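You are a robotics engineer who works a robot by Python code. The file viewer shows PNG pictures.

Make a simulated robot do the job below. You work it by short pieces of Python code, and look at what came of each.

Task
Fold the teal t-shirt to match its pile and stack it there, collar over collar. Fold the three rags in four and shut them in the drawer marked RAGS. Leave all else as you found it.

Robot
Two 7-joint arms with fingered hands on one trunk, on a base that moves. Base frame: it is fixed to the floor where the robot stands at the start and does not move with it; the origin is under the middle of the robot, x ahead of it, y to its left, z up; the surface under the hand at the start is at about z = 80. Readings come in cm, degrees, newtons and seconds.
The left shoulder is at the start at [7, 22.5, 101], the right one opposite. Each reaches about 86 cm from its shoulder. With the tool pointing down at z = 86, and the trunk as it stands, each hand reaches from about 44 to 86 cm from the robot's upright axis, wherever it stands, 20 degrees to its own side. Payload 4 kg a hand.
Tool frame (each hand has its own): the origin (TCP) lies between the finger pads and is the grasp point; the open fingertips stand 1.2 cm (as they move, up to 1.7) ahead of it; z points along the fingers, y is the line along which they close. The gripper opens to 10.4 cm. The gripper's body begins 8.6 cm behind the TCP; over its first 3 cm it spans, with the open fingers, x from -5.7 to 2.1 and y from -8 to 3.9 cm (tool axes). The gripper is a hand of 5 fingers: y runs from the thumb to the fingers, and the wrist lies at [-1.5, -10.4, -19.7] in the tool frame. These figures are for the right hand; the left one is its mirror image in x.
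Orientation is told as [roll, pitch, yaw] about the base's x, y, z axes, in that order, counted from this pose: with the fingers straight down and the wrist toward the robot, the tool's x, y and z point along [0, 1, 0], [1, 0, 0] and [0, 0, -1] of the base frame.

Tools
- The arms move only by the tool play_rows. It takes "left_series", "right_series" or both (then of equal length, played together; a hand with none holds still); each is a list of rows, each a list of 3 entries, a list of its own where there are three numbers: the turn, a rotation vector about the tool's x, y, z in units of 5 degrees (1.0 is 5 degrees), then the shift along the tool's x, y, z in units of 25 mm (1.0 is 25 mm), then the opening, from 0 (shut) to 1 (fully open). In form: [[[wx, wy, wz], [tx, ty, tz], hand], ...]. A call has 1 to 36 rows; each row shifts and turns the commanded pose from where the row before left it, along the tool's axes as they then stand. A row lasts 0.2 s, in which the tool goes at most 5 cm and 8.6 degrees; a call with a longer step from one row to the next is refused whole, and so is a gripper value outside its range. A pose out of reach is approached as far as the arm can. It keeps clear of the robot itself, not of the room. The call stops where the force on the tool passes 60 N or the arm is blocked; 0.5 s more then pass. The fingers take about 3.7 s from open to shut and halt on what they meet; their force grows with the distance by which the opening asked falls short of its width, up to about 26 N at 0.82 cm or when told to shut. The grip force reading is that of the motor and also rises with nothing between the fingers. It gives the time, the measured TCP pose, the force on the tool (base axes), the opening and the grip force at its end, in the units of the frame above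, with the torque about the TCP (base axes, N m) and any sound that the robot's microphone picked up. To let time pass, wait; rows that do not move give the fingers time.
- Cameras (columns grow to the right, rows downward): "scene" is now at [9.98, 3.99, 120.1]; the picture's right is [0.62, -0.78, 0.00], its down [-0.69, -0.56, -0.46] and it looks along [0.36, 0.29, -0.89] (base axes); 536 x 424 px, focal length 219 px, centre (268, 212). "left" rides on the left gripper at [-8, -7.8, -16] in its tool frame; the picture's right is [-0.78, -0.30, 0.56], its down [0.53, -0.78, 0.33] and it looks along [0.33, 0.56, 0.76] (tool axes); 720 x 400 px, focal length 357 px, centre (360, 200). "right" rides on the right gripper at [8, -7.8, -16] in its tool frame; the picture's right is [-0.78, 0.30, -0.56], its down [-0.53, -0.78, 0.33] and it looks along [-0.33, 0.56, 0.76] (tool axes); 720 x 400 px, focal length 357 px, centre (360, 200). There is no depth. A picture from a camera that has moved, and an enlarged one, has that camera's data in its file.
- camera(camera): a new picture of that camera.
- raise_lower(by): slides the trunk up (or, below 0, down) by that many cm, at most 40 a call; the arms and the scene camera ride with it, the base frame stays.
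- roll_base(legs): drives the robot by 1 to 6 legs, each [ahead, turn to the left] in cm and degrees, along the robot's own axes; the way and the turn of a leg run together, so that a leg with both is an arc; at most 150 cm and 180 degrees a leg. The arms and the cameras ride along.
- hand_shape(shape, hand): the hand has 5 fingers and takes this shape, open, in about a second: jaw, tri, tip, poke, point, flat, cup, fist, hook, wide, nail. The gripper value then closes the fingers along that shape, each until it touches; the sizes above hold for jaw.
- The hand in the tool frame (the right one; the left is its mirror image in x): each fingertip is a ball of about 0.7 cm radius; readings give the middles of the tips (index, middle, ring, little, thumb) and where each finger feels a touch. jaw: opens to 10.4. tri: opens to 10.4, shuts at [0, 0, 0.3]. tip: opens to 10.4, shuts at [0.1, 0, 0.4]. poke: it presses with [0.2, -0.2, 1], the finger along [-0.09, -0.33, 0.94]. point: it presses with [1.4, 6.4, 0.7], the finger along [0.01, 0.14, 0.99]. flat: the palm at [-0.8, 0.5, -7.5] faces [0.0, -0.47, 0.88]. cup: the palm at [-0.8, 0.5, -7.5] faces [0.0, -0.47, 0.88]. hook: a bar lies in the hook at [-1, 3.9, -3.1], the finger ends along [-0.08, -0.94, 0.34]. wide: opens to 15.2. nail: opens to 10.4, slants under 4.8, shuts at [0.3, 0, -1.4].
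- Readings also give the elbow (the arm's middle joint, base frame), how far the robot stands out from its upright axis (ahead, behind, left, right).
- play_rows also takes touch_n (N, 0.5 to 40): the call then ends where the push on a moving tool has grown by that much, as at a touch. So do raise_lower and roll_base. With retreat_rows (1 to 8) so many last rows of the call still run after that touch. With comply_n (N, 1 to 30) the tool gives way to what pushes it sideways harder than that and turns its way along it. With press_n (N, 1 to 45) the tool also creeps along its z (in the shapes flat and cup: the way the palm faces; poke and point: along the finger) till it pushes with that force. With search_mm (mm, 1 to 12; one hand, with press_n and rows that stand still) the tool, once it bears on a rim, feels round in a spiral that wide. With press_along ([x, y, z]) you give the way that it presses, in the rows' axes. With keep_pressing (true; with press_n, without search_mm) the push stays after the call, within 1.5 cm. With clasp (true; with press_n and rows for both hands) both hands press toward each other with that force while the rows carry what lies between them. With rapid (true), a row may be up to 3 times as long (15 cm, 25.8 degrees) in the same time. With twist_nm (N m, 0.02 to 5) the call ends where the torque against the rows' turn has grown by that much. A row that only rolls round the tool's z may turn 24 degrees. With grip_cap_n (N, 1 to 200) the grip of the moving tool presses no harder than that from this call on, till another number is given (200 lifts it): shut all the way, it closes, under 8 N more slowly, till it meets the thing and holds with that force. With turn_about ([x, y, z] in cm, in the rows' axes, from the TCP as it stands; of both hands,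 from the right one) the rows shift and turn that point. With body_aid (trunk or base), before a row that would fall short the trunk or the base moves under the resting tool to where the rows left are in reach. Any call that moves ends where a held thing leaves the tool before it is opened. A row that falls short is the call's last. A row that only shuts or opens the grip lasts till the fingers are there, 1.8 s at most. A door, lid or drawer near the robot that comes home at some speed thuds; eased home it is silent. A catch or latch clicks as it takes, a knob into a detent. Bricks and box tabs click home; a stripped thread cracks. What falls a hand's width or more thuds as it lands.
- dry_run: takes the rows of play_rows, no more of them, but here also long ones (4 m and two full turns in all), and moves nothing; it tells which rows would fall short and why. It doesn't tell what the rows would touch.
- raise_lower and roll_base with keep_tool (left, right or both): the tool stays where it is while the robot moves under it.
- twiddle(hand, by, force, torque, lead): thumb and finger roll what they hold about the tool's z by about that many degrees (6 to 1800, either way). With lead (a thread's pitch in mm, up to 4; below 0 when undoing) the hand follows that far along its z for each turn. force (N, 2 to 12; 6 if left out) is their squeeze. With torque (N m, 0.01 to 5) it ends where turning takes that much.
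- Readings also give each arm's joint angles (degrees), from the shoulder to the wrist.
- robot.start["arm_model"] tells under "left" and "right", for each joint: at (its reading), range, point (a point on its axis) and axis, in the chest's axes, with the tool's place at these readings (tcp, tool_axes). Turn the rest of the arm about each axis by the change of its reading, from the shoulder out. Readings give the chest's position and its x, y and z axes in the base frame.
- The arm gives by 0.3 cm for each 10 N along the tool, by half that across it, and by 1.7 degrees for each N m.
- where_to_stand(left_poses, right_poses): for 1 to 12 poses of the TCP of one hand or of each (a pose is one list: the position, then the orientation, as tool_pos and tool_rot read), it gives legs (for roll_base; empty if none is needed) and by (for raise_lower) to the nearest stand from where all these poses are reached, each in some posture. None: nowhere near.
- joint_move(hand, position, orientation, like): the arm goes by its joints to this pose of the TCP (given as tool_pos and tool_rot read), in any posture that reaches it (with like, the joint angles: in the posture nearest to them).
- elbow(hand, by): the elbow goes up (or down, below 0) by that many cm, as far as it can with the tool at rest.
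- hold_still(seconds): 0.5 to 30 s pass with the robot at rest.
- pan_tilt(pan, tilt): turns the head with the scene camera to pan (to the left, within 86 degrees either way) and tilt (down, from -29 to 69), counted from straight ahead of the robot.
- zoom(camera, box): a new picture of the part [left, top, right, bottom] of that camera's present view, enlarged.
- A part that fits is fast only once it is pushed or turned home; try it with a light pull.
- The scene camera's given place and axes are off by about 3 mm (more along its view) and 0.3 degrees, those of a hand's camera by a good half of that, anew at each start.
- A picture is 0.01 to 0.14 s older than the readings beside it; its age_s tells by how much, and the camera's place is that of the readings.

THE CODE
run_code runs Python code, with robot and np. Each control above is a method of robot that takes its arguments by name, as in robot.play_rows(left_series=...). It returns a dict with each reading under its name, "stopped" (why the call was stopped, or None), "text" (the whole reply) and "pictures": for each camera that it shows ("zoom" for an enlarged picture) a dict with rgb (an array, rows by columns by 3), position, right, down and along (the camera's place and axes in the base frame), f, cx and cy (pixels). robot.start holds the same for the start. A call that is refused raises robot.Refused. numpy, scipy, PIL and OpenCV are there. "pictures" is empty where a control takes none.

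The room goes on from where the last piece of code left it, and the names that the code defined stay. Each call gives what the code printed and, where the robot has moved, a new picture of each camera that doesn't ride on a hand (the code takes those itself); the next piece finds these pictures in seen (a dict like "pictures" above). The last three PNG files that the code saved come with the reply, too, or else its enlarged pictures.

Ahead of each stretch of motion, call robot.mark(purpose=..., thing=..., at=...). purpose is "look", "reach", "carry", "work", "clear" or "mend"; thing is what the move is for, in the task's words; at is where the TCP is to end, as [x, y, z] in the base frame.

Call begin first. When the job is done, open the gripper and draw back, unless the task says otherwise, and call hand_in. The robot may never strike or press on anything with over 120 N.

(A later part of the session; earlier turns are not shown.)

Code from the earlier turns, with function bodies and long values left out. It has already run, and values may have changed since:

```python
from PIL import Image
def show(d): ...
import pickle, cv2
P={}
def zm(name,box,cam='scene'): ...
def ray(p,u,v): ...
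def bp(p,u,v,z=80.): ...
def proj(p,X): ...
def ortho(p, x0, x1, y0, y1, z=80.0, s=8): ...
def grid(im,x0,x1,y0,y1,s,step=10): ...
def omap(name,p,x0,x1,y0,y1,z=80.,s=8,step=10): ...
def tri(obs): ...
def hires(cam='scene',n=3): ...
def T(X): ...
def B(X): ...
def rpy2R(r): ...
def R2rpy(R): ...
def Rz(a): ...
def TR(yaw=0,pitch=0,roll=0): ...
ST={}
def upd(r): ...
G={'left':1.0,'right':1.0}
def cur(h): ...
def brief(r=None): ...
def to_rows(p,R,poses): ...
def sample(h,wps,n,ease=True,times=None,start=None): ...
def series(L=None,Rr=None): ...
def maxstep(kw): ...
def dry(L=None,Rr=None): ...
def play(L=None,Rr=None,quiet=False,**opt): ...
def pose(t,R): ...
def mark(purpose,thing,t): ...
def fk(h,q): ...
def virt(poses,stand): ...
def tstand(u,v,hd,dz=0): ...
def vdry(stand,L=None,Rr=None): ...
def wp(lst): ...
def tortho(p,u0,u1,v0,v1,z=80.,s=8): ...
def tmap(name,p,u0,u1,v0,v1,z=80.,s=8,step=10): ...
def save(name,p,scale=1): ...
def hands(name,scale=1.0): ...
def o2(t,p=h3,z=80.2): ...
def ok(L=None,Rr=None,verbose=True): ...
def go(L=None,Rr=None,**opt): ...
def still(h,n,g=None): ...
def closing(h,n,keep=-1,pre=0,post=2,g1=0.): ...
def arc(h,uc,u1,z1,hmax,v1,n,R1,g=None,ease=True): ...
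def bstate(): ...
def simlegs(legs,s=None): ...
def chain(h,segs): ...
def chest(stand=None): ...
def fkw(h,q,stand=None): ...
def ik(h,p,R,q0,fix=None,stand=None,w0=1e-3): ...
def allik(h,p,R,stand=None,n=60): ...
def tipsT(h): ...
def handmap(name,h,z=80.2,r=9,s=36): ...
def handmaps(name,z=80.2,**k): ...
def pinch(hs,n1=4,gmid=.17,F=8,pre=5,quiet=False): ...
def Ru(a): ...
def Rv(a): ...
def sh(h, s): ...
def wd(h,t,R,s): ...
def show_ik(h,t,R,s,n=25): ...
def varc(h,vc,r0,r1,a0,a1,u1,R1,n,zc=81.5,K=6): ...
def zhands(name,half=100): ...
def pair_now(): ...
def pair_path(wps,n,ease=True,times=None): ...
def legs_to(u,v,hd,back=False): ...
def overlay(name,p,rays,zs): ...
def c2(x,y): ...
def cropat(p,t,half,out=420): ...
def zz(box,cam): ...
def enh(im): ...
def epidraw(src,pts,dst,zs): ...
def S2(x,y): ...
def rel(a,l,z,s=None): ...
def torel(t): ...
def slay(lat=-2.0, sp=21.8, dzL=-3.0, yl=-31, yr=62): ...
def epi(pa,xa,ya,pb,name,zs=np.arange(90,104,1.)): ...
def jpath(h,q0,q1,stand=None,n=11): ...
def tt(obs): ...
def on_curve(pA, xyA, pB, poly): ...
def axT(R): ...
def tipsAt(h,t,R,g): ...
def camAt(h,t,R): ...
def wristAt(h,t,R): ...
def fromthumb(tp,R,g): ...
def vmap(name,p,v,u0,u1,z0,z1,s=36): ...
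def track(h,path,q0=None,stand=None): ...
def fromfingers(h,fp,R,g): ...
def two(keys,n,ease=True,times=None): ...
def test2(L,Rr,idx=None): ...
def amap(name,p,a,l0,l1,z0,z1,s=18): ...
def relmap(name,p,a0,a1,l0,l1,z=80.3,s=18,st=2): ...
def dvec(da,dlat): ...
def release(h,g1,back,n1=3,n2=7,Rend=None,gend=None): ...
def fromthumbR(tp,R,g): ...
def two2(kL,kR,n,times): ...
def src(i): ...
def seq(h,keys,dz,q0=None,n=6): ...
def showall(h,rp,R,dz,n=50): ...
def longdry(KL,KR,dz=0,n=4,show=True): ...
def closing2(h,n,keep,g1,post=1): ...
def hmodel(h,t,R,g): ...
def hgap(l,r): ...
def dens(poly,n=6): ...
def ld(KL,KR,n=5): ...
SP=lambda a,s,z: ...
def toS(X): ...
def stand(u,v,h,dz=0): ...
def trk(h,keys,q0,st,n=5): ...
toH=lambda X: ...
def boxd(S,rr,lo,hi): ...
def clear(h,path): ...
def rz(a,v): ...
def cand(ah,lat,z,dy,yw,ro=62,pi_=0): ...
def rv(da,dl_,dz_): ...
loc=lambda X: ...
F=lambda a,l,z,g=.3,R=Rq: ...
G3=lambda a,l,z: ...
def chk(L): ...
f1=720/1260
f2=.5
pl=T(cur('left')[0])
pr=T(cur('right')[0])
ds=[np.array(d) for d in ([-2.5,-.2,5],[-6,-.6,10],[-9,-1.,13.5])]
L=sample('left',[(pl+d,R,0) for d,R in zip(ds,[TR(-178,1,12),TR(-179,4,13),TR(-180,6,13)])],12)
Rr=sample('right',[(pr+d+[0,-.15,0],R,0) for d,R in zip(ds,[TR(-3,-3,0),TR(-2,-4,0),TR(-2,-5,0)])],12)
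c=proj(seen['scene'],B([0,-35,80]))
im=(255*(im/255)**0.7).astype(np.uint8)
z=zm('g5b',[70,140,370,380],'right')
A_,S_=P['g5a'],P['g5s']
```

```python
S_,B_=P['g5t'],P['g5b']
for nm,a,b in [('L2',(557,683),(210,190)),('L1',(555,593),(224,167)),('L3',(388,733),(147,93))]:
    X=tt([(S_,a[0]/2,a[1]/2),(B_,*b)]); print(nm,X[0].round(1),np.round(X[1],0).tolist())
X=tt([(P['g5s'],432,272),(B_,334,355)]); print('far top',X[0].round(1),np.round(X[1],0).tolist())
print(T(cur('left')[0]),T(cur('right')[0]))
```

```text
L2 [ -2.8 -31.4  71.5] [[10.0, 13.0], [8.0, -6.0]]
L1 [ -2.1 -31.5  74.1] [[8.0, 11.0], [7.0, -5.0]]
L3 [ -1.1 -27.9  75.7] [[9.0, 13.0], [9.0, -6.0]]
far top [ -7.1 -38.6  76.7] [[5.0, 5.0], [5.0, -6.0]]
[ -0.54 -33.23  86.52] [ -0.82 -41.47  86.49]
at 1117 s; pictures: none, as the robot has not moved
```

```python
dv=(0.03,1,0)
keys=[((-4.2,-37.0,83.8),dv,8.25,TR(-180,10,13),TR(-2,-10,0)),
      ((-4.6,-36.9,80.8),dv,8.25,TR(-180,14,13),TR(-2,-14,0)),
      ((-2.4,-36.8,78.0),dv,8.25,TR(-180,14,13),TR(-2,-14,0)),
      ((1.6,-36.6,75.2),dv,8.25,TR(-180,10,13),TR(-2,-14,0)),
      ((5.8,-36.4,72.3),dv,8.25,TR(-180,2,12),TR(-2,-12,0)),
      ((9.3,-36.2,69.8),dv,8.25,TR(-180,-7,11),TR(-2,-9,0))]
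L,Rr=two(keys,27,times=[1.2,2,3,4.3,5.7,7])
print(test2(L,Rr),clear('left',L),clear('right',Rr),min(hgap((T(a[0]),a[1],0),(T(b[0]),b[1],0))[0] for a,b in zip(L,Rr)))
assert min(clear('left',L).values())>.5 and min(clear('right',Rr).values())>.5
mark('mend','green rag',(9.2,-40.3,69.8))
r=go(L,Rr)
pz=zm('g6s',[265,270,365,370])
hands('g6')
```

```text
left [[62, 32, -81, 124, 70, -48, -21], [55, 40, -85, 120, 73, -39, -35], [56, 44, -88, 118, 71, -45, -39], [57, 44, -90, 117, 67, -50, -38]] elb z [97, 95, 96, 96] maxerr 0.0
right [[75, 45, -84, 118, 79, -65, -1], [71, 35, -89, 110, 71, -63, 2], [66, 24, -91, 98, 65, -58, 3], [64, 20, -91, 93, 63, -54, 3]] elb z [104, 101, 97, 96] maxerr 0.0
True {'table': 2.6, 'lwall': 2.1, 'rwall': 26.2, 'front': 8.3, 'floor': 1.5} {'table': 4.4, 'lwall': 9.0, 'rwall': 16.9, 'front': 8.1, 'floor': 1.5} 1.9
t 1123.2 stopped None base [-7.38, 0.11, -54.0] chest z 110.28
  left T [  9.46 -32.18  69.85] rot [ 11.3   7.1 179.9] F [-0.8, 0.0, -1.2] w 0.23 ff 17.6 elb [ 43. -13.  97.] q [58, 44, -91, 117, 67, -49, -38]
  right T [  9.23 -40.34  69.82] rot [-0.2  9.  -1.8] F [0.5, -0.6, -0.3] w 0.42 ff 18.5 elb [-29. -40.  96.] q [64, 20, -91, 93, 63, -54, 3]
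  > left joints allow a turn about the tool's z of: [60.0, -170.0]
  > right joints allow a turn about the tool's z of: [60.0, -110.0]
at 1123 s; pictures: scene, g6s.png, g6.png
```

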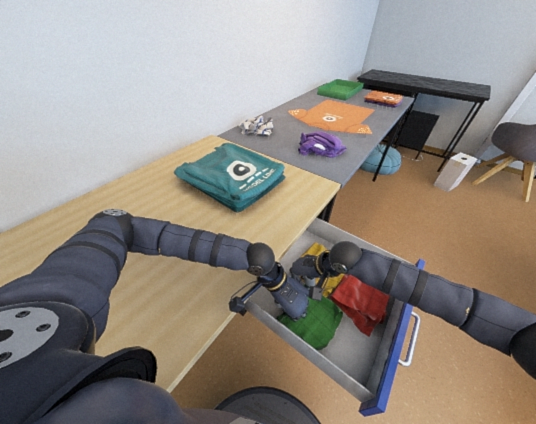

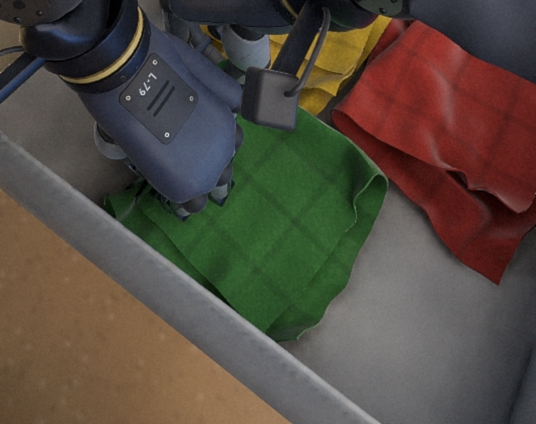

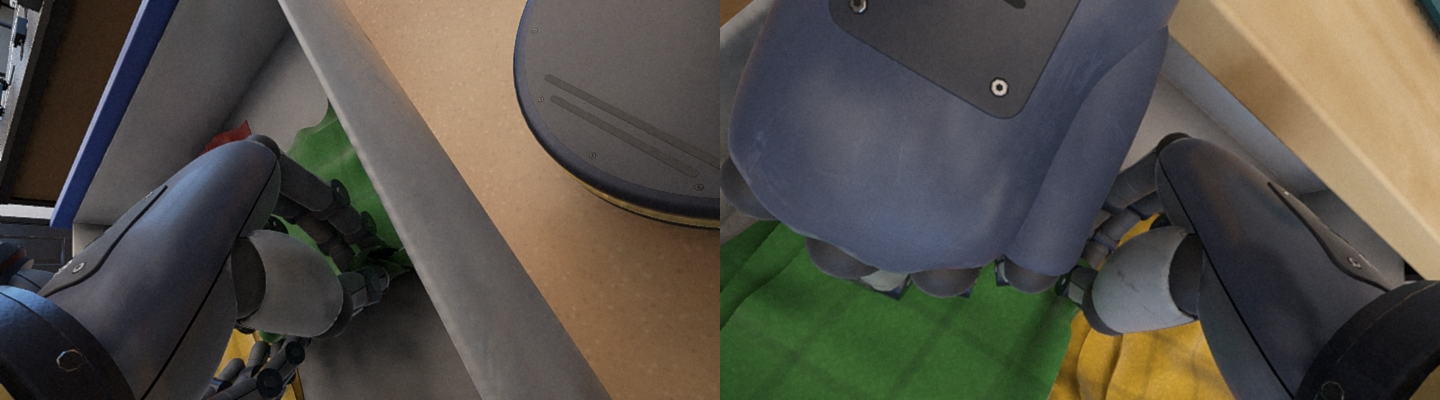

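```python
pl=T(cur('left')[0]); pr=T(cur('right')[0])
Rl1=TR(-180,-13,10); Rr1=TR(-2,-4,0)
fl=pl+[-.75,0,-.7]; tr0=pr+[-.7,0,-.6]
L=chain('left',[([(fromfingers('left',fl,Rl1,.2),Rl1,.2)],6),([(fromfingers('left',fl+[1.5,0,-.15],Rl1,.2),Rl1,.2)],3),([((10.5,-32.4,74),Rl1,.2),((9,-35,80),TR(-172,-8,8),.25),((7,-39,87),TR(-160,-6,8),.25)],11)])
Rr=chain('right',[([(fromthumb(tr0,Rr1,.2),Rr1,.2)],6),([(fromthumb(tr0+[1.3,0,-.1],Rr1,.2),Rr1,.2)],3),([((10.5,-41,74),Rr1,.2),((5,-47,81),TR(-8,2,0),.25),((-4,-52,86),TR(-25,8,0),.28)],11)])
print(test2(L,Rr),clear('left',L),clear('right',Rr),min(hgap((T(a[0]),a[1],a[2]),(T(b[0]),b[1],b[2]))[0] for a,b in zip(L,Rr)))
assert min(clear('left',L).values())>.5 and min(clear('right',Rr).values())>.5
mark('clear','green rag',(-4,-52,86))
r=go(L,Rr)
hands('g7')
l7=zm('g7l',[300,60,680,380],'left')
tmap('g7m',l7,-16,20,-64,-24,68,24,2)
```

```text
left [[60, 43, -92, 118, 64, -56, -33], [63, 44, -90, 120, 68, -59, -33], [69, 42, -83, 120, 77, -62, -22], [75, 37, -78, 118, 77, -66, -8]] elb z [97, 98, 101, 103] maxerr 0.0
right [[62, 21, -90, 93, 62, -48, 2], [66, 22, -88, 96, 65, -53, 3], [70, 37, -81, 103, 73, -51, 0], [70, 52, -76, 111, 71, -48, 10]] elb z [95, 97, 101, 103] maxerr 0.0
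True {'table': 1.3, 'lwall': 1.9, 'rwall': 22.6, 'front': 17.9, 'floor': 1.1} {'table': 2.0, 'lwall': 8.1, 'rwall': 12.0, 'front': 10.5, 'floor': 1.0} 1.5
t 1128.2 stopped None base [-7.38, 0.11, -54.0] chest z 110.3
  left T [  6.98 -38.98  86.9 ] rot [   7.8    6.3 -160.2] F [0.8, 1.1, -2.1] w 2.55 ff 0.1 elb [ 41. -20. 104.] q [75, 37, -78, 118, 77, -67, -9]
  right T [ -4.09 -52.03  85.93] rot [  0.3  -8.1 -25. ] F [1.2, -0.8, 0.2] w 2.97 ff 0.0 elb [-46. -36. 103.] q [70, 52, -76, 111, 71, -48, 9]
  > left joints allow a turn about the tool's z of: [180.0, -150.0]
  > right joints allow a turn about the tool's z of: [150.0, -180.0]
at 1128 s; pictures: scene, g7.png, g7l.png, g7m.png
```

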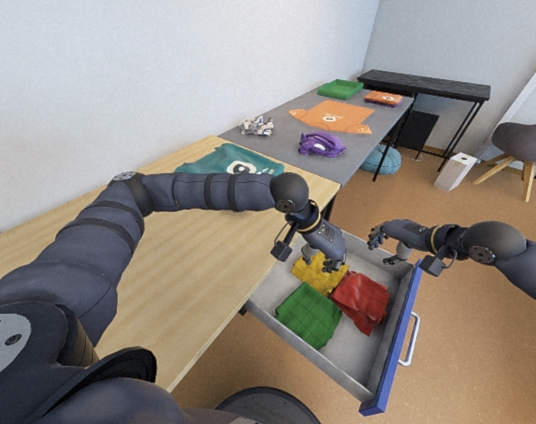

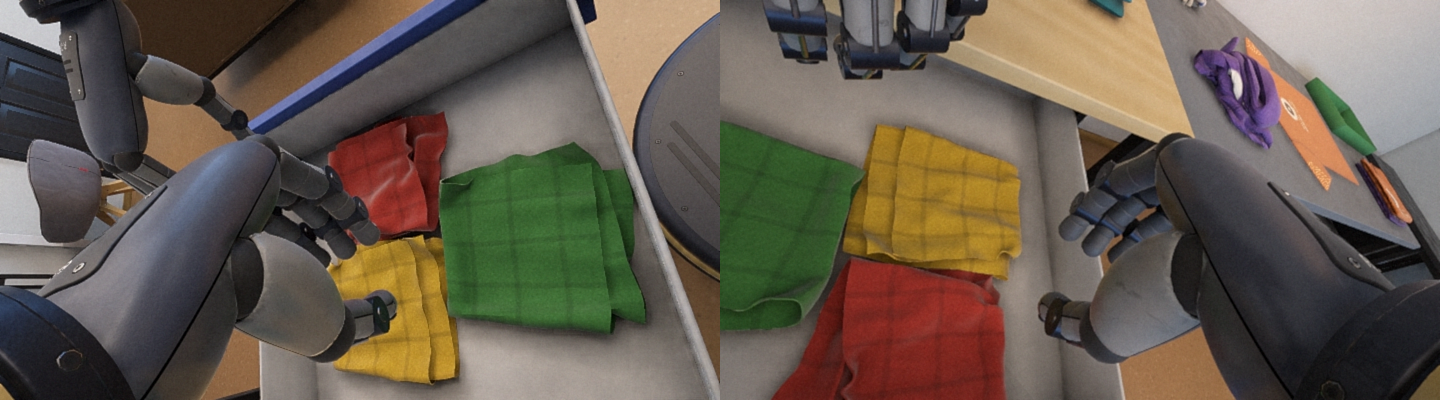

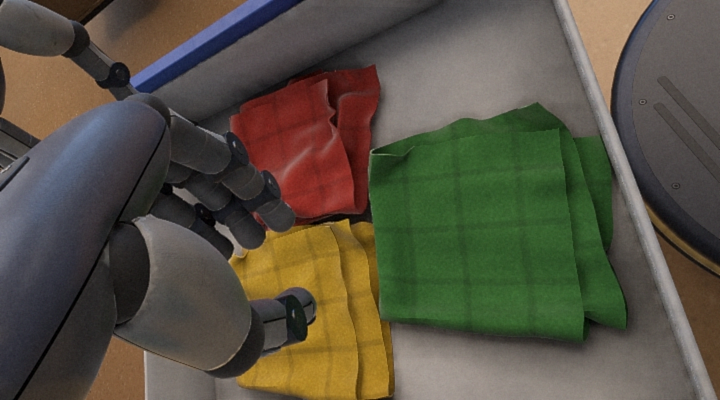

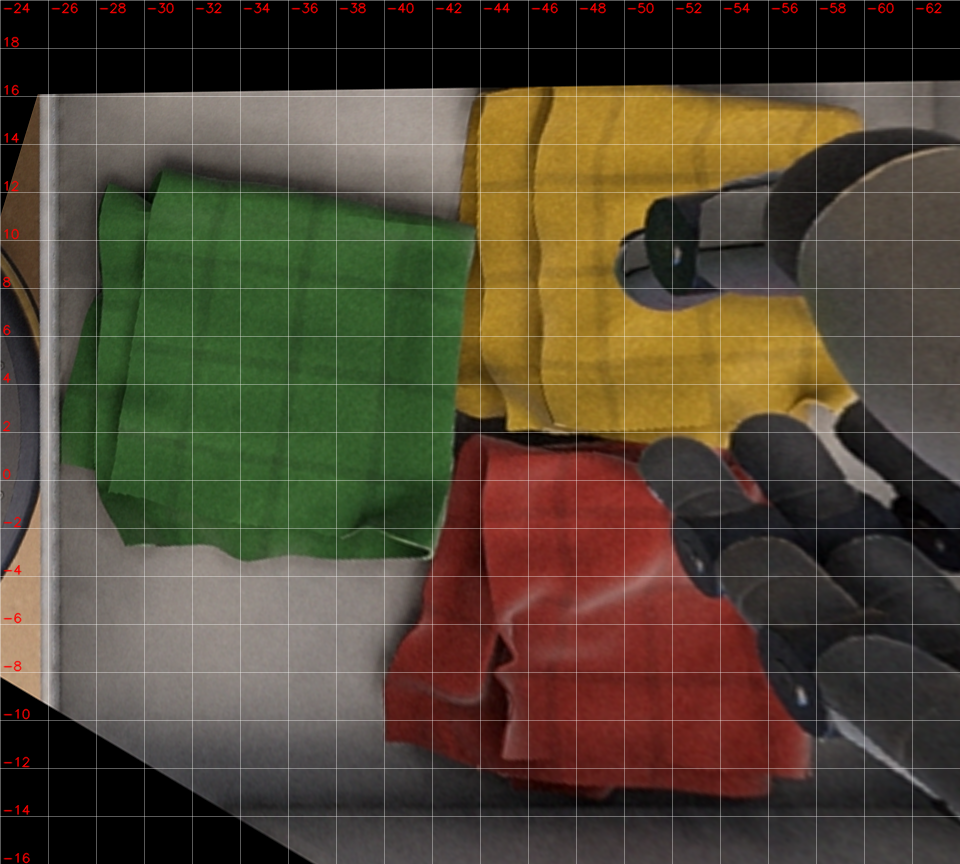

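```python
ks=list(P.keys()); print(len(ks))
def redness(k):
    a=P[k]['rgb'].astype(int); return float(((a[...,0]>90)&(a[...,0]>2.0*a[...,1])&(a[...,0]>2.0*a[...,2])).mean())
sel=[(i,k,round(redness(k),2)) for i,k in enumerate(ks) if isinstance(P[k],dict) and 'rgb' in P[k] and redness(k)>.04]
print(sel)
```

```text
546
[(26, 'z3', 0.26), (97, 'zr1', 0.15), (98, 'rl1', 0.06), (99, 'zr2', 0.15), (102, 'a29R', 0.05), (104, 'z31', 0.17), (106, 'z32', 0.12), (107, 'r33', 0.07), (108, 'r34', 0.05), (109, 'a35L', 0.1), (110, 'a35R', 0.05), (111, 'a36L', 0.08), (112, 'a36R', 0.13), (200, 'y_rel_z', 0.04), (201, 'y_relz', 0.04), (203, 'y_b', 0.12), (209, 'g1s', 0.06), (217, 'g3s', 0.06), (219, 'g4s', 0.08), (222, 'g6s', 0.09), (225, 'g7R', 0.08), (412, 'd1y', 0.09), (419, 'd4s', 0.05), (421, 'd4R', 0.06), (422, 'd4ra', 0.22), (423, 'd4rb', 0.43), (424, 'd4yb', 0.05), (425, 'd4ys', 0.09), (427, 'y1a', 0.21), (428, 'y1L', 0.23), (430, 'y2a', 0.24), (431, 'y2b', 0.05), (432, 'y3b', 0.05), (441, 'y6s', 0.05), (453, 'y12s', 0.1), (514, 'e1hR', 0.06), (516, 'e1r', 0.19), (517, 'e1l', 0.15), (519, 'e2l', 0.18), (520, 'e2r', 0.15), (523, 'e3R', 0.06), (524, 'e4s', 0.05), (525, 'e4L', 0.04), (527, 'e4y', 0.18), (528, 'e4l', 0.06), (529, 'e5s', 0.07), (531, 'e5R', 0.07), (532, 'e5l', 0.05), (533, 'e5r', 0.14), (534, 'e5g', 0.09), (535, 'e5rr', 0.18), (540, 'g5s', 0.07), (542, 'g5b', 0.06)]
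at 1128 s; pictures: none, as the robot has not moved
```

```python
def sheet(keys,name,w=480,h=340,gam=.7,cols=3):
    ims=[]
    for k in keys:
        a=P[k]['rgb'].astype(float); a=(255*(a/255)**gam).astype(np.uint8); im=Image.fromarray(a); im.thumbnail((w,h)); c=Image.new('RGB',(w,h)); c.paste(im,(0,0)); c=np.array(c); cv2.putText(c,k,(5,20),0,.7,(255,255,0),2); ims.append(c)
    while len(ims)%cols: ims.append(np.zeros_like(ims[0]))
    Image.fromarray(np.vstack([np.hstack(ims[i:i+cols]) for i in range(0,len(ims),cols)])).save(name+'.png')
print(ks[92:120])
sheet(['zr1','zr2','z31','z32','r33','r34','a35L','a36L','a36R'],'sh1')
sheet(['d4ra','d4rb','y1a','y2a'],'sh2',720,424,cols=2)
```

```text
['zd3', 'h27', 'h28', 'a28L', 'a28R', 'zr1', 'rl1', 'zr2', 'h29', 'a29L', 'a29R', 'z30', 'z31', 'r31', 'z32', 'r33', 'r34', 'a35L', 'a35R', 'a36L', 'a36R', 'd1', 'dr', 'y0', 'y1', 'yz', 'gz', 'y2L']
at 1128 s; pictures: sh1.png, sh2.png
```

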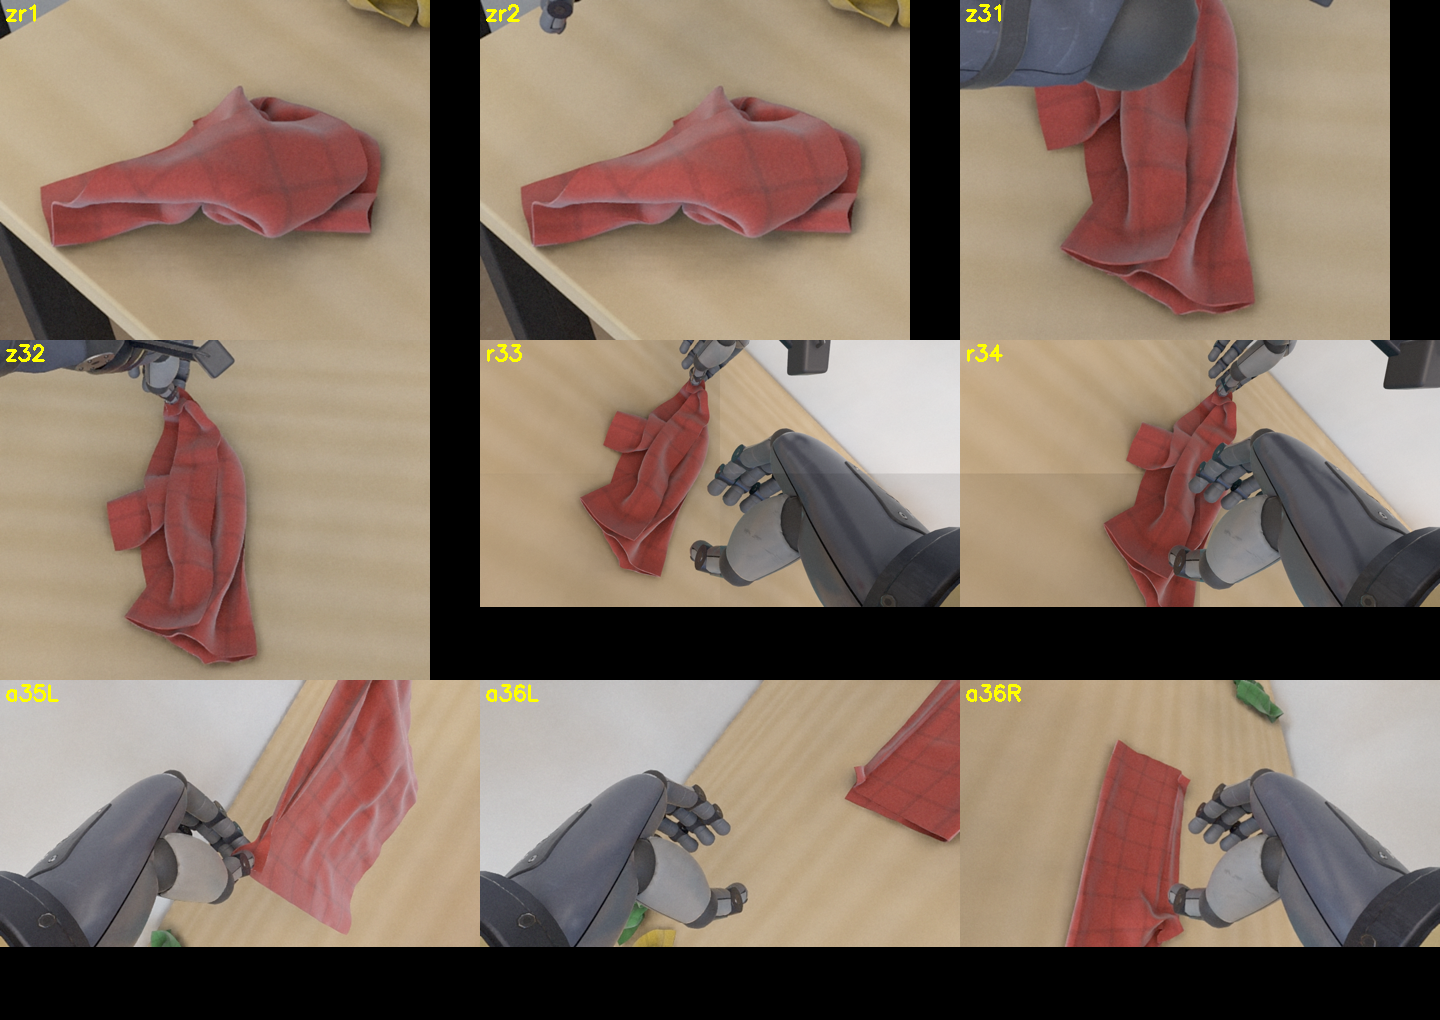

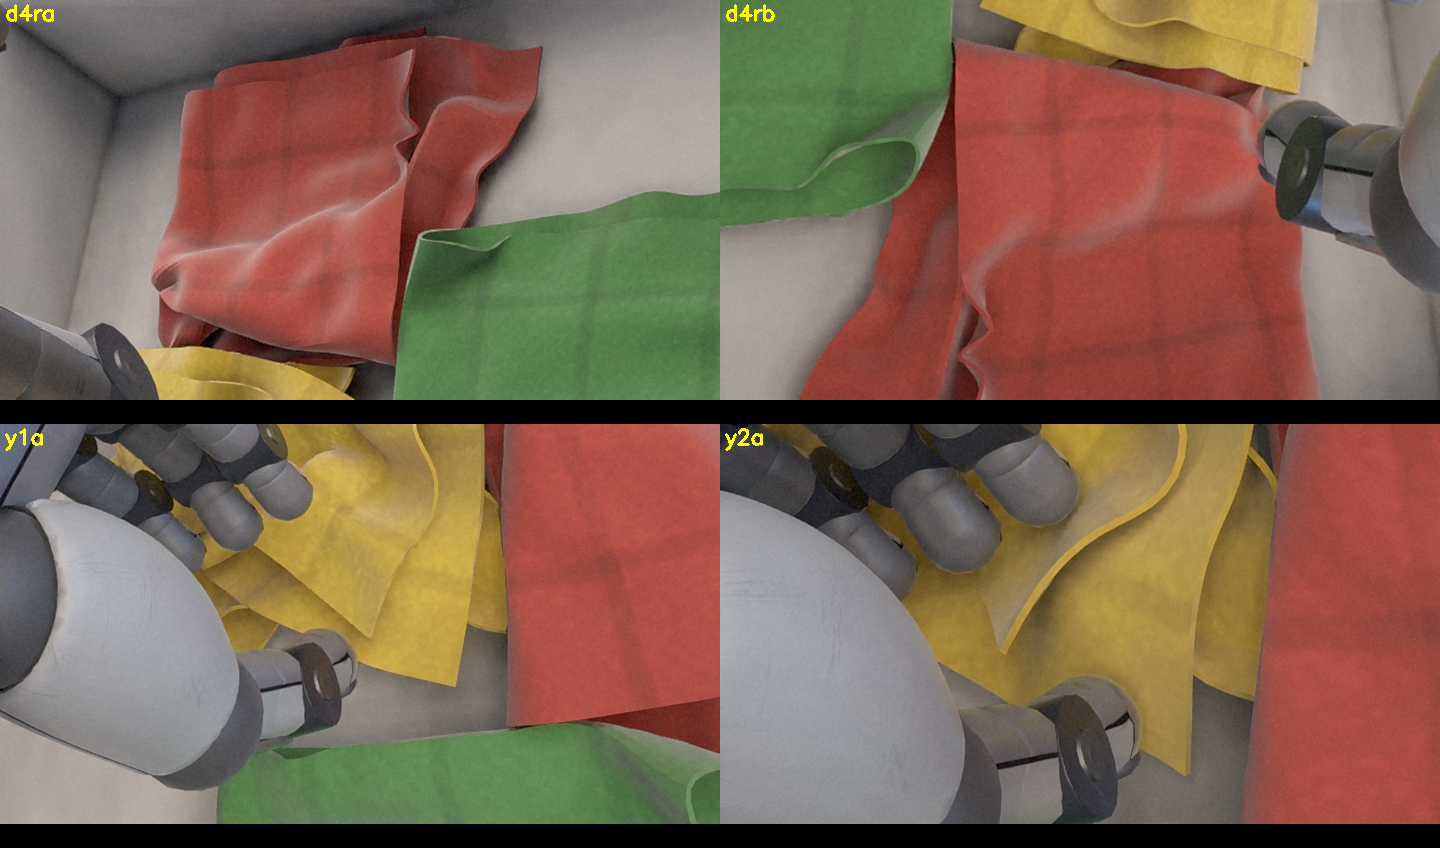

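```python
def zg(name,box,cam='scene',gam=.6,sc=1.0):
    z=zm(name,box,cam); im=z['rgb'].astype(float); im=(255*(im/255)**gam).astype(np.uint8); I=Image.fromarray(im)
    if sc!=1: I=I.resize((int(I.width*sc),int(I.height*sc)),Image.LANCZOS)
    I.save(name+'.png'); return z
zg('q0l',[345,100,465,195],'left'); zg('q0s',[345,297,393,340]); zg('q0r',[20,260,290,400],'right')
```

```text
at 1128 s; pictures: q0l.png, q0s.png, q0r.png
```

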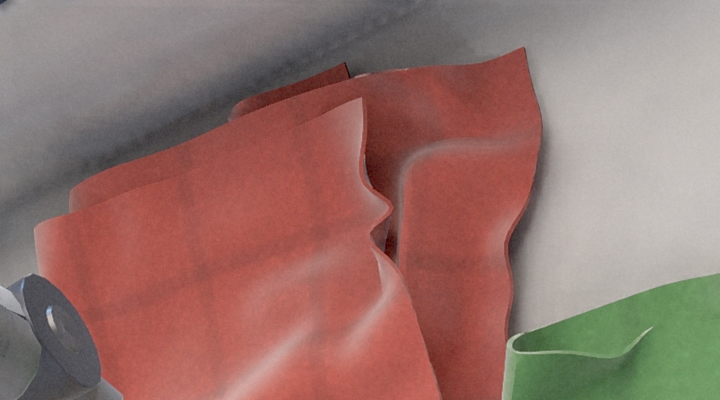

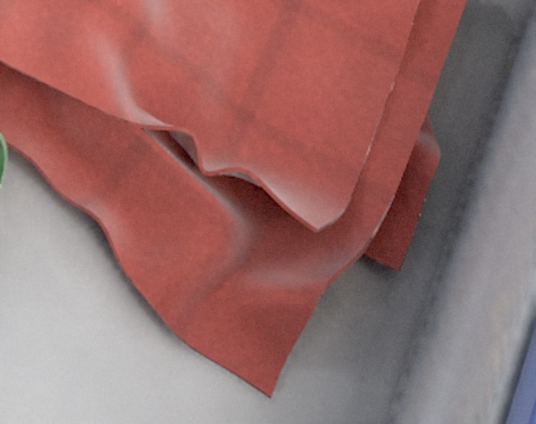

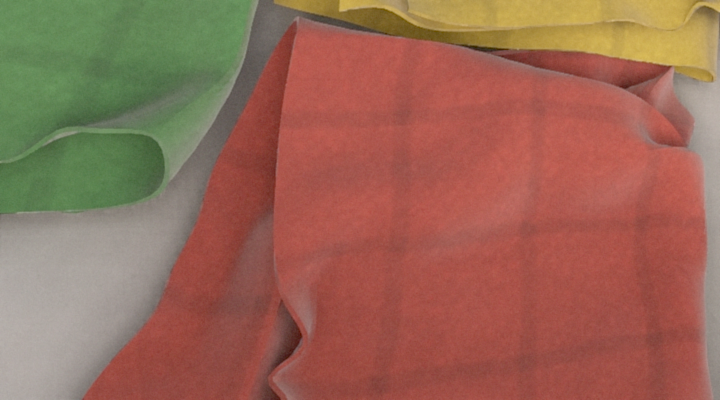

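```python
A_,S_,B_=P['q0l'],P['q0s'],P['q0r']
for nm,obs in [('L1 corner',[(A_,362,98),(S_,317,231)]),('bump',[(A_,392,208),(S_,205,172),(B_,272,378)]),('bump2',[(A_,372,233),(S_,190,131),(B_,303,335)]),('low corner',[(A_,525,47),(S_,271,397)]),('tab',[(A_,345,63),(S_,398,269)]),('wave hem',[(A_,541,128),(S_,172,332)]),('dip hem',[(A_,508,250),(S_,100,228)]),('wave in',[(A_,408,158),(S_,245,235)])]:
    X=tt(obs); print(nm,X[0].round(1),np.round(X[1],0).tolist())
hemS=[(317,231),(290,213),(262,185),(240,172),(205,172)]
for xy in [(364,130),(365,160),(373,188)]: print('hem',on_curve(A_,xy,S_,hemS)[1])
edS=[(271,397),(285,360),(305,322),(325,287),(350,268),(372,240),(395,190)]
for xy in [(480,62),(430,68),(390,72),(350,79)]: print('low edge',on_curve(A_,xy,S_,edS)[1])
e1S=[(317,231),(340,218),(355,185),(372,130),(390,80),(415,10)]
for xy in [(340,105),(300,125),(250,148),(180,175)]: print('L1 edge',on_curve(A_,xy,S_,e1S)[1])
print(T(A_['position']),T(S_['position']))
```

```text
L1 corner [-10.  -43.6  70.5] [[3.0, -0.0], [1.0, -2.0]]
bump [ -7.7 -44.3  68.5] [[2.0, 2.0], [14.0, 10.0], [6.0, -15.0]]
bump2 [ -6.8 -44.8  69.2] [[-0.0, 4.0], [12.0, 10.0], [4.0, -13.0]]
low corner [-10.8 -39.9  68.2] [[2.0, 0.0], [1.0, -1.0]]
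tab [-12.4 -44.9  68.7] [[1.0, 0.0], [1.0, -1.0]]
wave hem [ -8.  -39.6  68.8] [[4.0, 0.0], [3.0, -3.0]]
dip hem [ -5.5 -41.4  68.1] [[4.0, 0.0], [2.0, -3.0]]
wave in [ -8.8 -43.4  68.8] [[5.0, -0.0], [3.0, -4.0]]
hem [ -8.24 -42.96  72.07]
hem [ -8.48 -44.03  70.2 ]
hem [-10.24 -46.51  65.24]
low edge [-10.74 -41.1   68.52]
low edge [-10.78 -42.21  69.25]
low edge [-11.03 -43.24  69.51]
low edge [-11.4  -44.48  69.45]
L1 edge [-10.53 -44.69  69.88]
L1 edge [-10.59 -46.11  69.71]
L1 edge [-10.49 -47.72  69.89]
L1 edge [-10.39 -49.92  70.32]
[  9.35 -27.33 102.47] [ -0.65  -8.96 131.86]
at 1128 s; pictures: none, as the robot has not moved
```

```python
ls=(T(cur('left')[0]),cur('left')[1],G['left'])
for yw,pi_,ro in [(-80,30,-13),(-84,32,-12),(-78,28,-16)]:
    RQ=TR(yw,pi_,ro); g0=.3
    gO=fromthumb((-9.3,-42.3,69.2),RQ,g0); gC=np.array([-8.9,-46.2,70.1])
    Rr=sample('right',[((-7,-46,81),TR(-58,20,-8),g0),(gO+[0,.5,3],RQ,g0),(gO,RQ,g0)],18)
    R2=sample('right',[(fromthumb((-9.2,-44.6,69.3),RQ,.22),RQ,.22),(gC,RQ,0)],9,start=Rr[-1],ease=False)
    print((yw,pi_,ro),gO.round(1),clear('right',Rr+R2),min(hgap(ls,(T(b[0]),b[1],b[2]))[0] for b in Rr)); print(tipsAt('right',gO,RQ,g0).round(1).tolist())
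    print(test2(None,Rr+R2))
```

```text
(-80, 30, -13) [ -8.9 -44.2  70.6] {'table': 15.3, 'lwall': 0.3, 'rwall': 12.0, 'front': 0.3, 'floor': 1.4} 6.4
[[-8.0, -46.3, 71.3], [-9.7, -46.4, 71.6], [-11.2, -46.4, 72.3], [-12.5, -45.6, 73.8], [-9.3, -42.3, 69.2]]
right [[53, 54, -72, 131, 21, -63, 54], [33, 39, -82, 129, -28, -97, 77], [30, 35, -84, 117, -34, -95, 84], [30, 35, -83, 115, -33, -93, 85]] elb z [98, 87, 86, 86] maxerr 0.01
True
(-84, 32, -12) [ -9.1 -44.2  70.7] {'table': 14.6, 'lwall': 0.4, 'rwall': 12.0, 'front': 0.2, 'floor': 1.4} 6.4
[[-8.3, -46.3, 71.5], [-10.0, -46.3, 71.7], [-11.5, -46.1, 72.4], [-12.8, -45.2, 73.9], [-9.3, -42.3, 69.2]]
right [[52, 53, -72, 132, 19, -64, 55], [32, 37, -82, 128, -31, -99, 79], [29, 33, -83, 116, -36, -98, 86], [29, 33, -83, 114, -36, -97, 87]] elb z [97, 87, 85, 85] maxerr 0.01
True
(-78, 28, -16) [ -8.8 -44.2  70.5] {'table': 15.0, 'lwall': 0.3, 'rwall': 12.0, 'front': 0.4, 'floor': 1.4} 6.4
[[-7.9, -46.3, 71.1], [-9.5, -46.5, 71.5], [-11.0, -46.5, 72.3], [-12.3, -45.7, 73.9], [-9.3, -42.3, 69.2]]
right [[53, 54, -72, 131, 22, -63, 53], [34, 38, -82, 128, -26, -98, 75], [31, 34, -84, 117, -31, -96, 81], [32, 35, -84, 116, -31, -95, 82]] elb z [98, 87, 86, 86] maxerr 0.01
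True
at 1128 s; pictures: scene
```

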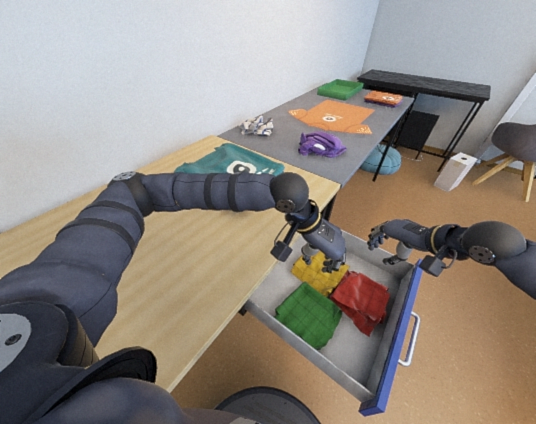

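```python
for yw,pi_,ro in [(-76,20,-18),(-72,18,-20),(-80,20,-22)]:
    RQ=TR(yw,pi_,ro); g0=.3
    gO=fromthumb((-9.15,-42.2,69.25),RQ,g0); gC=np.array([-8.7,-46.2,70.0])
    Rr=sample('right',[((-6.5,-46,81),TR(-55,14,-10),g0),(gO+[0.3,.5,3],RQ,g0),(gO,RQ,g0)],18)
    R2=sample('right',[(fromthumb((-9.1,-44.6,69.35),RQ,.22),RQ,.22),(gC,RQ,0)],9,start=Rr[-1],ease=False)
    print((yw,pi_,ro),gO.round(1),clear('right',Rr+R2),min(hgap(ls,(T(b[0]),b[1],b[2]))[0] for b in Rr)); print(tipsAt('right',gO,RQ,g0).round(1).tolist())
    tr=track('right',Rr); q=tr[-1][0]; print(q.round(0),[T(x).round(0).tolist() for x in fkw('right',q)[2][[3,4,5,6]]])
```

```text
(-76, 20, -18) [ -8.6 -44.3  70.3] {'table': 14.4, 'lwall': 1.8, 'rwall': 12.0, 'front': 0.8, 'floor': 1.4} 5.8
[[-7.5, -46.4, 70.6], [-9.2, -46.6, 71.0], [-10.6, -46.8, 71.9], [-11.7, -46.3, 73.6], [-9.2, -42.2, 69.2]]
[ 38.  34. -88. 119. -19. -99.  79.] [[-39.0, -31.0, 88.0], [-29.0, -31.0, 86.0], [-8.0, -27.0, 85.0], [-8.0, -32.0, 82.0]]
(-72, 18, -20) [ -8.4 -44.2  70.2] {'table': 14.7, 'lwall': 1.5, 'rwall': 12.0, 'front': 1.0, 'floor': 1.4} 5.7
[[-7.3, -46.3, 70.4], [-8.8, -46.7, 70.9], [-10.2, -46.9, 71.8], [-11.3, -46.5, 73.6], [-9.2, -42.2, 69.2]]
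[ 39.  35. -88. 119. -17. -98.  76.] [[-39.0, -32.0, 88.0], [-29.0, -31.0, 86.0], [-8.0, -28.0, 85.0], [-8.0, -32.0, 82.0]]
(-80, 20, -22) [ -8.7 -44.3  70.3] {'table': 12.6, 'lwall': 2.0, 'rwall': 12.0, 'front': 0.9, 'floor': 1.4} 5.4
[[-7.9, -46.5, 70.5], [-9.5, -46.6, 71.1], [-10.9, -46.6, 72.1], [-11.8, -46.0, 73.9], [-9.2, -42.2, 69.2]]
[  39.   30.  -88.  115.  -19. -107.   79.] [[-36.0, -32.0, 87.0], [-26.0, -31.0, 85.0], [-6.0, -27.0, 84.0], [-6.0, -32.0, 82.0]]
at 1128 s; pictures: none, as the robot has not moved
```

```python
RQ=TR(-74,19,-19); g0=.3
gO=fromthumb((-9.15,-42.0,69.3),RQ,g0)
Rr=sample('right',[((-6.5,-46,81),TR(-55,14,-10),g0),(gO+[0.3,.5,3],RQ,g0),(gO,RQ,g0)],19)
print(test2(None,Rr),clear('right',Rr))
mark('mend','red rag',(-8.6,-46.2,70))
r=go(None,Rr)
print(tipsT('right').round(1))
zg('q1r',[230,160,450,340],'right'); zg('q1l',[345,80,485,195],'left')
```

```text
right [[63, 54, -74, 123, 45, -55, 36], [52, 48, -77, 133, 11, -78, 61], [42, 36, -86, 127, -13, -101, 73], [38, 34, -88, 119, -18, -99, 78]] elb z [101, 96, 89, 88] maxerr 0.01
True {'table': 14.5, 'lwall': 1.5, 'rwall': 12.0, 'front': 1.5, 'floor': 1.5}
t 1132.6 stopped None base [-7.38, 0.11, -54.0] chest z 110.36
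  left T [  6.98 -38.97  86.9 ] rot [   7.8    6.3 -160.2] F [0.0, 1.4, -1.6] w 2.55 ff 0.1 elb [ 41. -20. 104.] q [75, 37, -78, 118, 77, -67, -9]
  right T [ -8.51 -44.04  70.25] rot [-19.1 -19.  -74. ] F [2.5, -1.2, 1.4] w 3.15 ff 0.0 elb [-39. -32.  88.] q [40, 34, -90, 119, -18, -99, 79]
  > right joints allow a turn about the tool's z of: [80.0, -170.0]
[[ -7.4 -46.1  70.5]
 [ -9.  -46.4  70.9]
 [-10.5 -46.6  71.9]
 [-11.5 -46.5  73.5]
 [ -9.2 -42.   69.2]]
at 1133 s; pictures: scene, q1r.png, q1l.png
```

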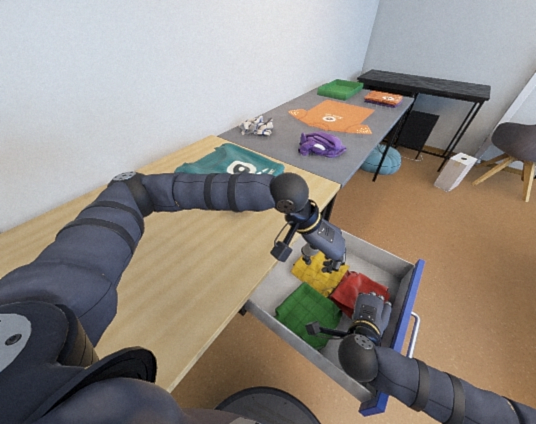

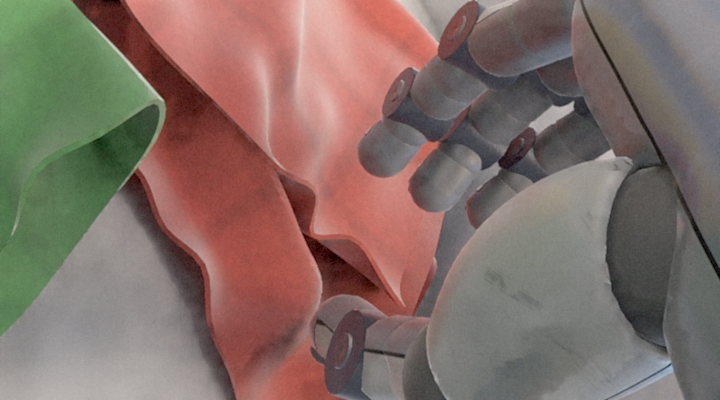

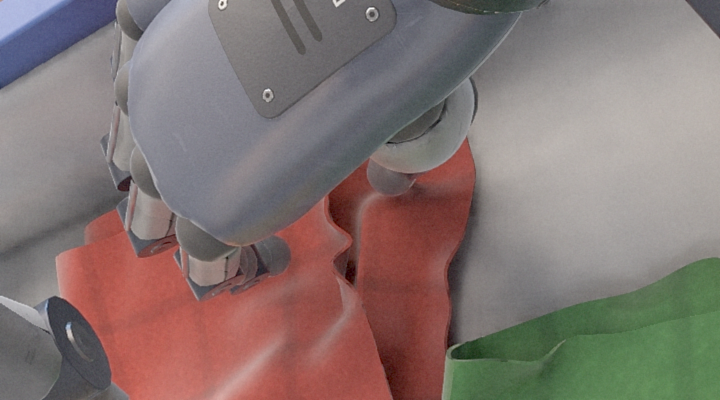

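```python
C_=P['q1r']
for nm,obs in [('L1 corner',[(A_,362,98),(S_,317,231),(C_,403,305)]),('corner b',[(A_,362,98),(C_,403,305)]),('dip',[(A_,392,208),(S_,205,172),(C_,312,233)]),('bump2',[(A_,372,233),(S_,190,131),(C_,314,188)])]:
    X=tt(obs); print(nm,X[0].round(1),np.round(X[1],0).tolist())
hemC=[(312,233),(335,235),(355,238),(372,262),(385,285),(403,305)]
for xy in [(364,130),(365,160),(373,188)]: print('hem',on_curve(A_,xy,C_,hemC)[:2])
print(proj(C_,B(tipsT('right')[4])),T(C_['position']))
```

```text
L1 corner [-10.4 -44.   69.6] [[6.0, 5.0], [7.0, 6.0], [4.0, -8.0]]
corner b [-10.9 -44.4  69.1] [[-0.0, 0.0], [0.0, 0.0]]
dip [ -7.5 -44.1  68.7] [[5.0, 3.0], [7.0, 8.0], [2.0, -11.0]]
bump2 [ -6.7 -44.7  69.2] [[3.0, 6.0], [7.0, 10.0], [4.0, -9.0]]
hem (np.float64(0.2), array([-10.06, -44.59,  68.95]))
hem (np.float64(0.30000000000000004), array([ -9.17, -44.7 ,  68.97]))
hem (np.float64(0.30000000000000004), array([ -8.49, -44.8 ,  68.57]))
[349.04 330.12] [  0.56 -29.64  79.44]
at 1133 s; pictures: none, as the robot has not moved
```

```python
RQ=TR(-80,4,-17); g1=.36
t1=fromthumb((-9.2,-42.7,68.45),RQ,g1)
print(t1,tipsAt('right',t1,RQ,g1).round(1).tolist())
Rr=sample('right',[(t1+[0,0,.7],TR(-78,10,-18),g1),(t1,RQ,g1)],7)
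fp=tipsAt('right',t1,RQ,g1)[:2].mean(0)
R2=sample('right',[(fromfingers('right',fp+[0,.5,0],RQ,.15),RQ,.15)],7,start=Rr[-1],ease=False)
print(test2(None,Rr+R2),clear('right',Rr+R2))
assert clear('right',Rr+R2)['front']>.3
r=go(None,Rr,quiet=True)
a=zz([230,160,450,340],'right'); print(ST['right_force'],tipsT('right').round(1).tolist())
r=go(None,R2)
print(tipsT('right').round(1).tolist())
b=zz([230,160,450,340],'right')
im=np.hstack([a['rgb'],b['rgb']]).astype(float); Image.fromarray((255*(im/255)**.6).astype(np.uint8)).save('q2r.png')
zg('q2l',[345,80,485,195],'left')
```

```text
[ -8.67 -45.3   68.87] [[-7.7, -47.8, 68.5], [-9.4, -48.0, 69.0], [-10.8, -48.3, 69.9], [-11.8, -48.3, 71.7], [-9.2, -42.7, 68.4]]
right [[41, 33, -84, 116, -5, -99, 76], [42, 33, -80, 114, 3, -98, 74], [42, 32, -80, 113, 3, -98, 74], [42, 32, -80, 113, 3, -98, 74]] elb z [88, 89, 89, 89] maxerr 0.0
True {'table': 13.2, 'lwall': 1.9, 'rwall': 12.4, 'front': 1.2, 'floor': 0.6}
[1.1, -0.7, -0.6] [[-7.7, -47.8, 68.6], [-9.4, -47.9, 69.0], [-10.9, -48.3, 69.9], [-11.9, -48.5, 71.4], [-9.2, -42.7, 68.4]]
t 1136.7 stopped None base [-7.38, 0.11, -54.0] chest z 110.29
  left T [  6.99 -38.98  86.89] rot [   7.8    6.3 -160.2] F [0.2, 1.2, -1.7] w 2.55 ff 0.1 elb [ 41. -20. 104.] q [75, 37, -78, 118, 78, -67, -9]
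  right T [ -8.44 -45.85  68.96] rot [-17.   -4.2 -80.2] F [-0.1, 0.0, 0.9] w 1.72 ff 0.1 elb [-37. -33.  89.] q [42, 32, -80, 113, 3, -98, 74]
  > right joints allow a turn about the tool's z of: [30.0, -220.0]
[[-7.7, -47.3, 68.5], [-9.4, -47.5, 69.0], [-10.8, -47.8, 69.9], [-11.8, -48.0, 71.5], [-8.7, -44.3, 68.5]]
at 1137 s; pictures: scene, q2r.png, q2l.png
```

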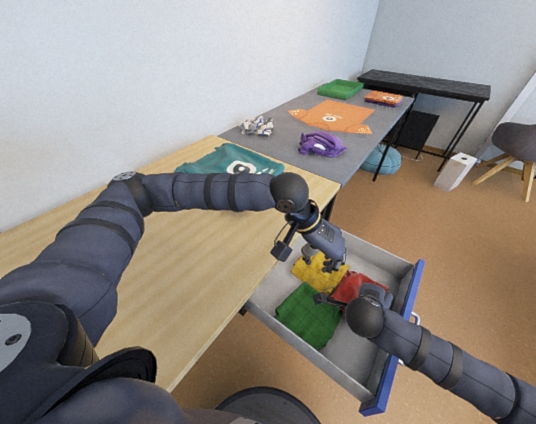

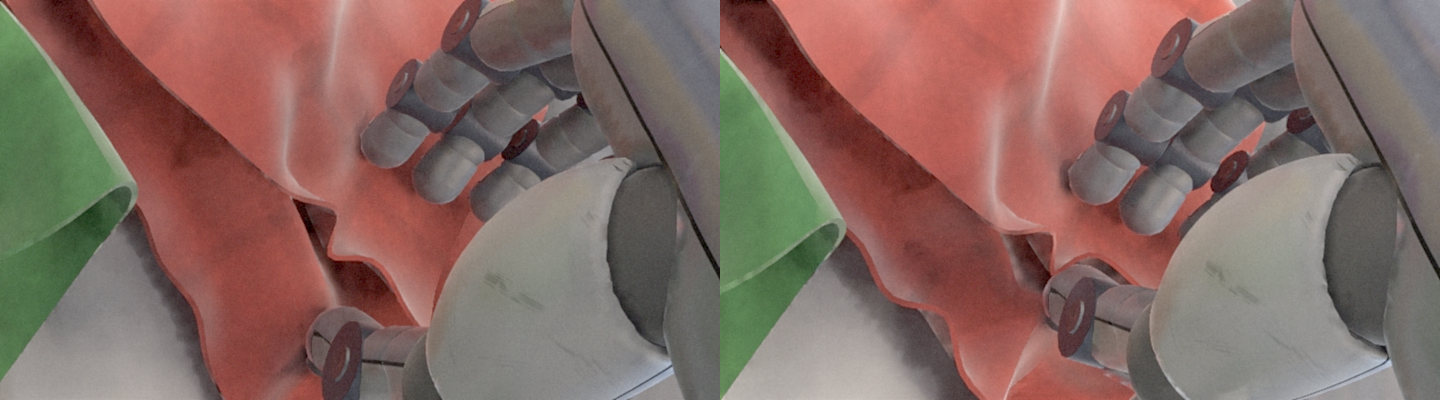

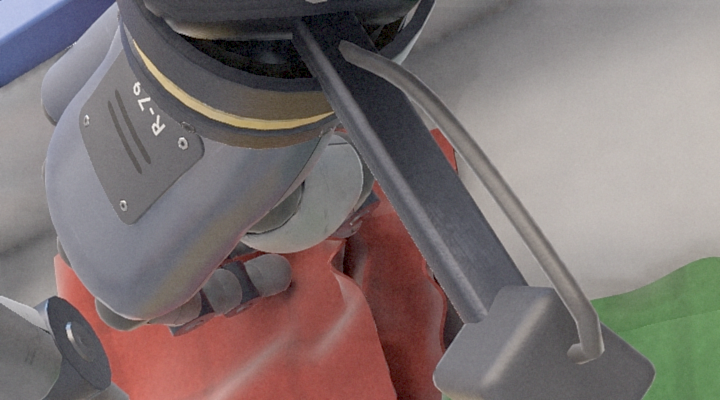

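```python
RQ2=TR(-80,8,-15)
Rr=chain('right',[([(fromthumb((-8.9,-45.3,68.75),RQ,.1),RQ,.1)],3),([((-8.7,-46.6,69.55),RQ2,0)],4)]); Rr+=[Rr[-1]]*2
r=go(None,Rr,grip_cap_n=17,quiet=True)
print(ST['right_gripper_width'],np.round(ST['right_fingertips'],2)[[0,1,4]].tolist())
a=zz([230,160,450,340],'right')
Rr=sample('right',[((-8.2,-47.2,73.3),TR(-76,14,-12),0)],6)
r=go(None,Rr)
b=zz([160,140,460,380],'right')
im=np.hstack([a['rgb'],b['rgb']]).astype(float); Image.fromarray((255*(im/255)**.6).astype(np.uint8)).save('q3r.png')
```

```text
0.56 [[0.6, 1.05, 0.35], [-1.08, 0.67, 0.35], [-0.04, -0.09, 0.03]]
t 1140.4 stopped None base [-7.38, 0.11, -54.0] chest z 110.3
  left T [  6.98 -38.98  86.9 ] rot [   7.8    6.3 -160.2] F [0.3, 1.2, -1.6] w 2.55 ff 0.0 elb [ 41. -20. 104.] q [75, 37, -78, 118, 78, -67, -9]
  right T [ -8.2  -47.21  73.32] rot [-12.  -14.2 -75.7] F [0.1, -0.1, -0.3] w 0.56 ff 16.9 elb [-40. -33.  90.] q [42, 38, -80, 122, -4, -92, 76]
  > right joints allow a turn about the tool's z of: [60.0, -200.0]
at 1140 s; pictures: scene, q3r.png
```

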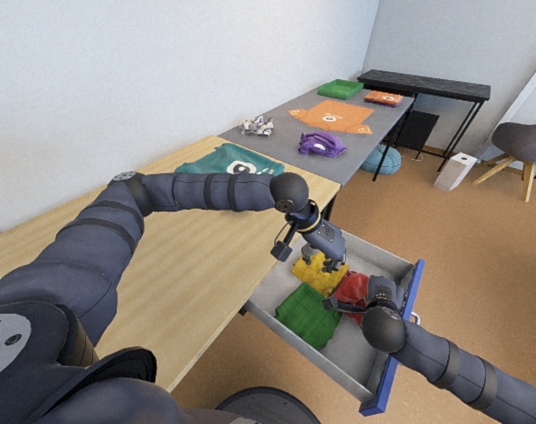

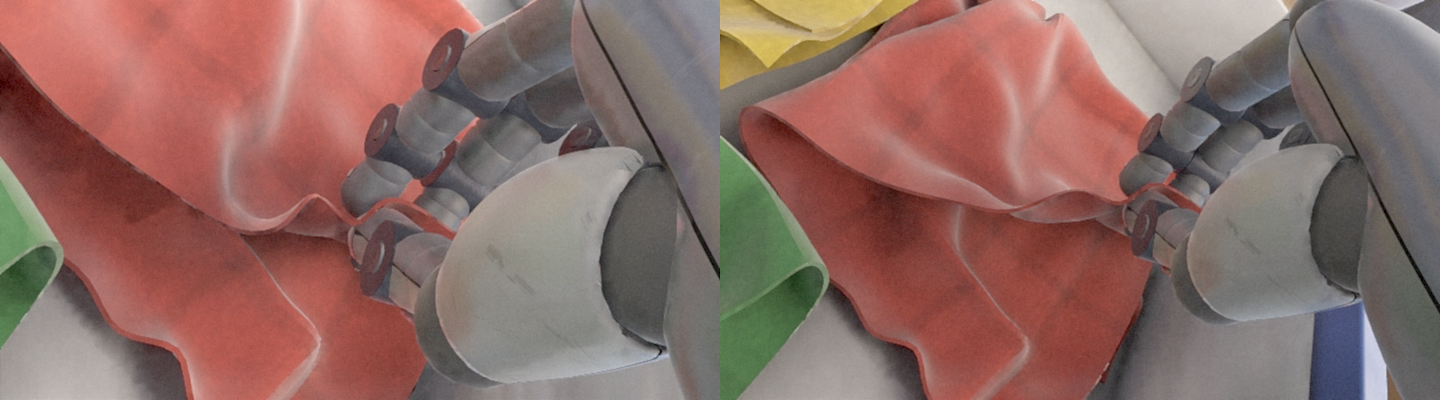

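```python
Rr=sample('right',[((-6,-50,76.5),TR(-45,14,-6),0),((-3.5,-53,78),TR(-8,8,0),0)],14)
L=sample('left',[((3,-37.5,85),TR(-166,-2,10),.28),((-5,-40,78),TR(-176,4,14),.32)],14)
L=still('left',6)+L; Rr=Rr+[Rr[-1]]*6
print(test2(L,Rr),clear('left',L),clear('right',Rr),[hgap((T(a[0]),a[1],a[2]),(T(b[0]),b[1],b[2]))[0] for a,b in zip(L,Rr)])
```

```text
left [[75, 37, -78, 117, 78, -67, -9], [71, 34, -80, 120, 72, -61, -10], [66, 27, -83, 114, 66, -54, -16], [63, 23, -85, 108, 66, -49, -23]] elb z [103, 101, 98, 96] maxerr 0.0
right [[51, 51, -80, 121, 14, -56, 57], [71, 51, -92, 104, 74, -31, -3], [70, 47, -87, 95, 96, -38, -29], [70, 47, -87, 95, 96, -38, -29]] elb z [96, 103, 102, 102] maxerr 0.03
True {'table': 10.8, 'lwall': 11.5, 'rwall': 19.0, 'front': 5.2, 'floor': 9.8} {'table': 16.3, 'lwall': 8.5, 'rwall': 6.0, 'front': 1.2, 'floor': 5.2} [np.float64(3.6), np.float64(3.6), np.float64(3.8), np.float64(4.2), np.float64(4.9), np.float64(5.8), np.float64(6.3), np.float64(6.3), np.float64(6.2), np.float64(6.4), np.float64(6.8), np.float64(6.6), np.float64(6.3), np.float64(5.8), np.float64(5.2), np.float64(4.6), np.float64(4.2), np.float64(3.9), np.float64(3.8), np.float64(3.8)]
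at 1140 s; pictures: scene
```

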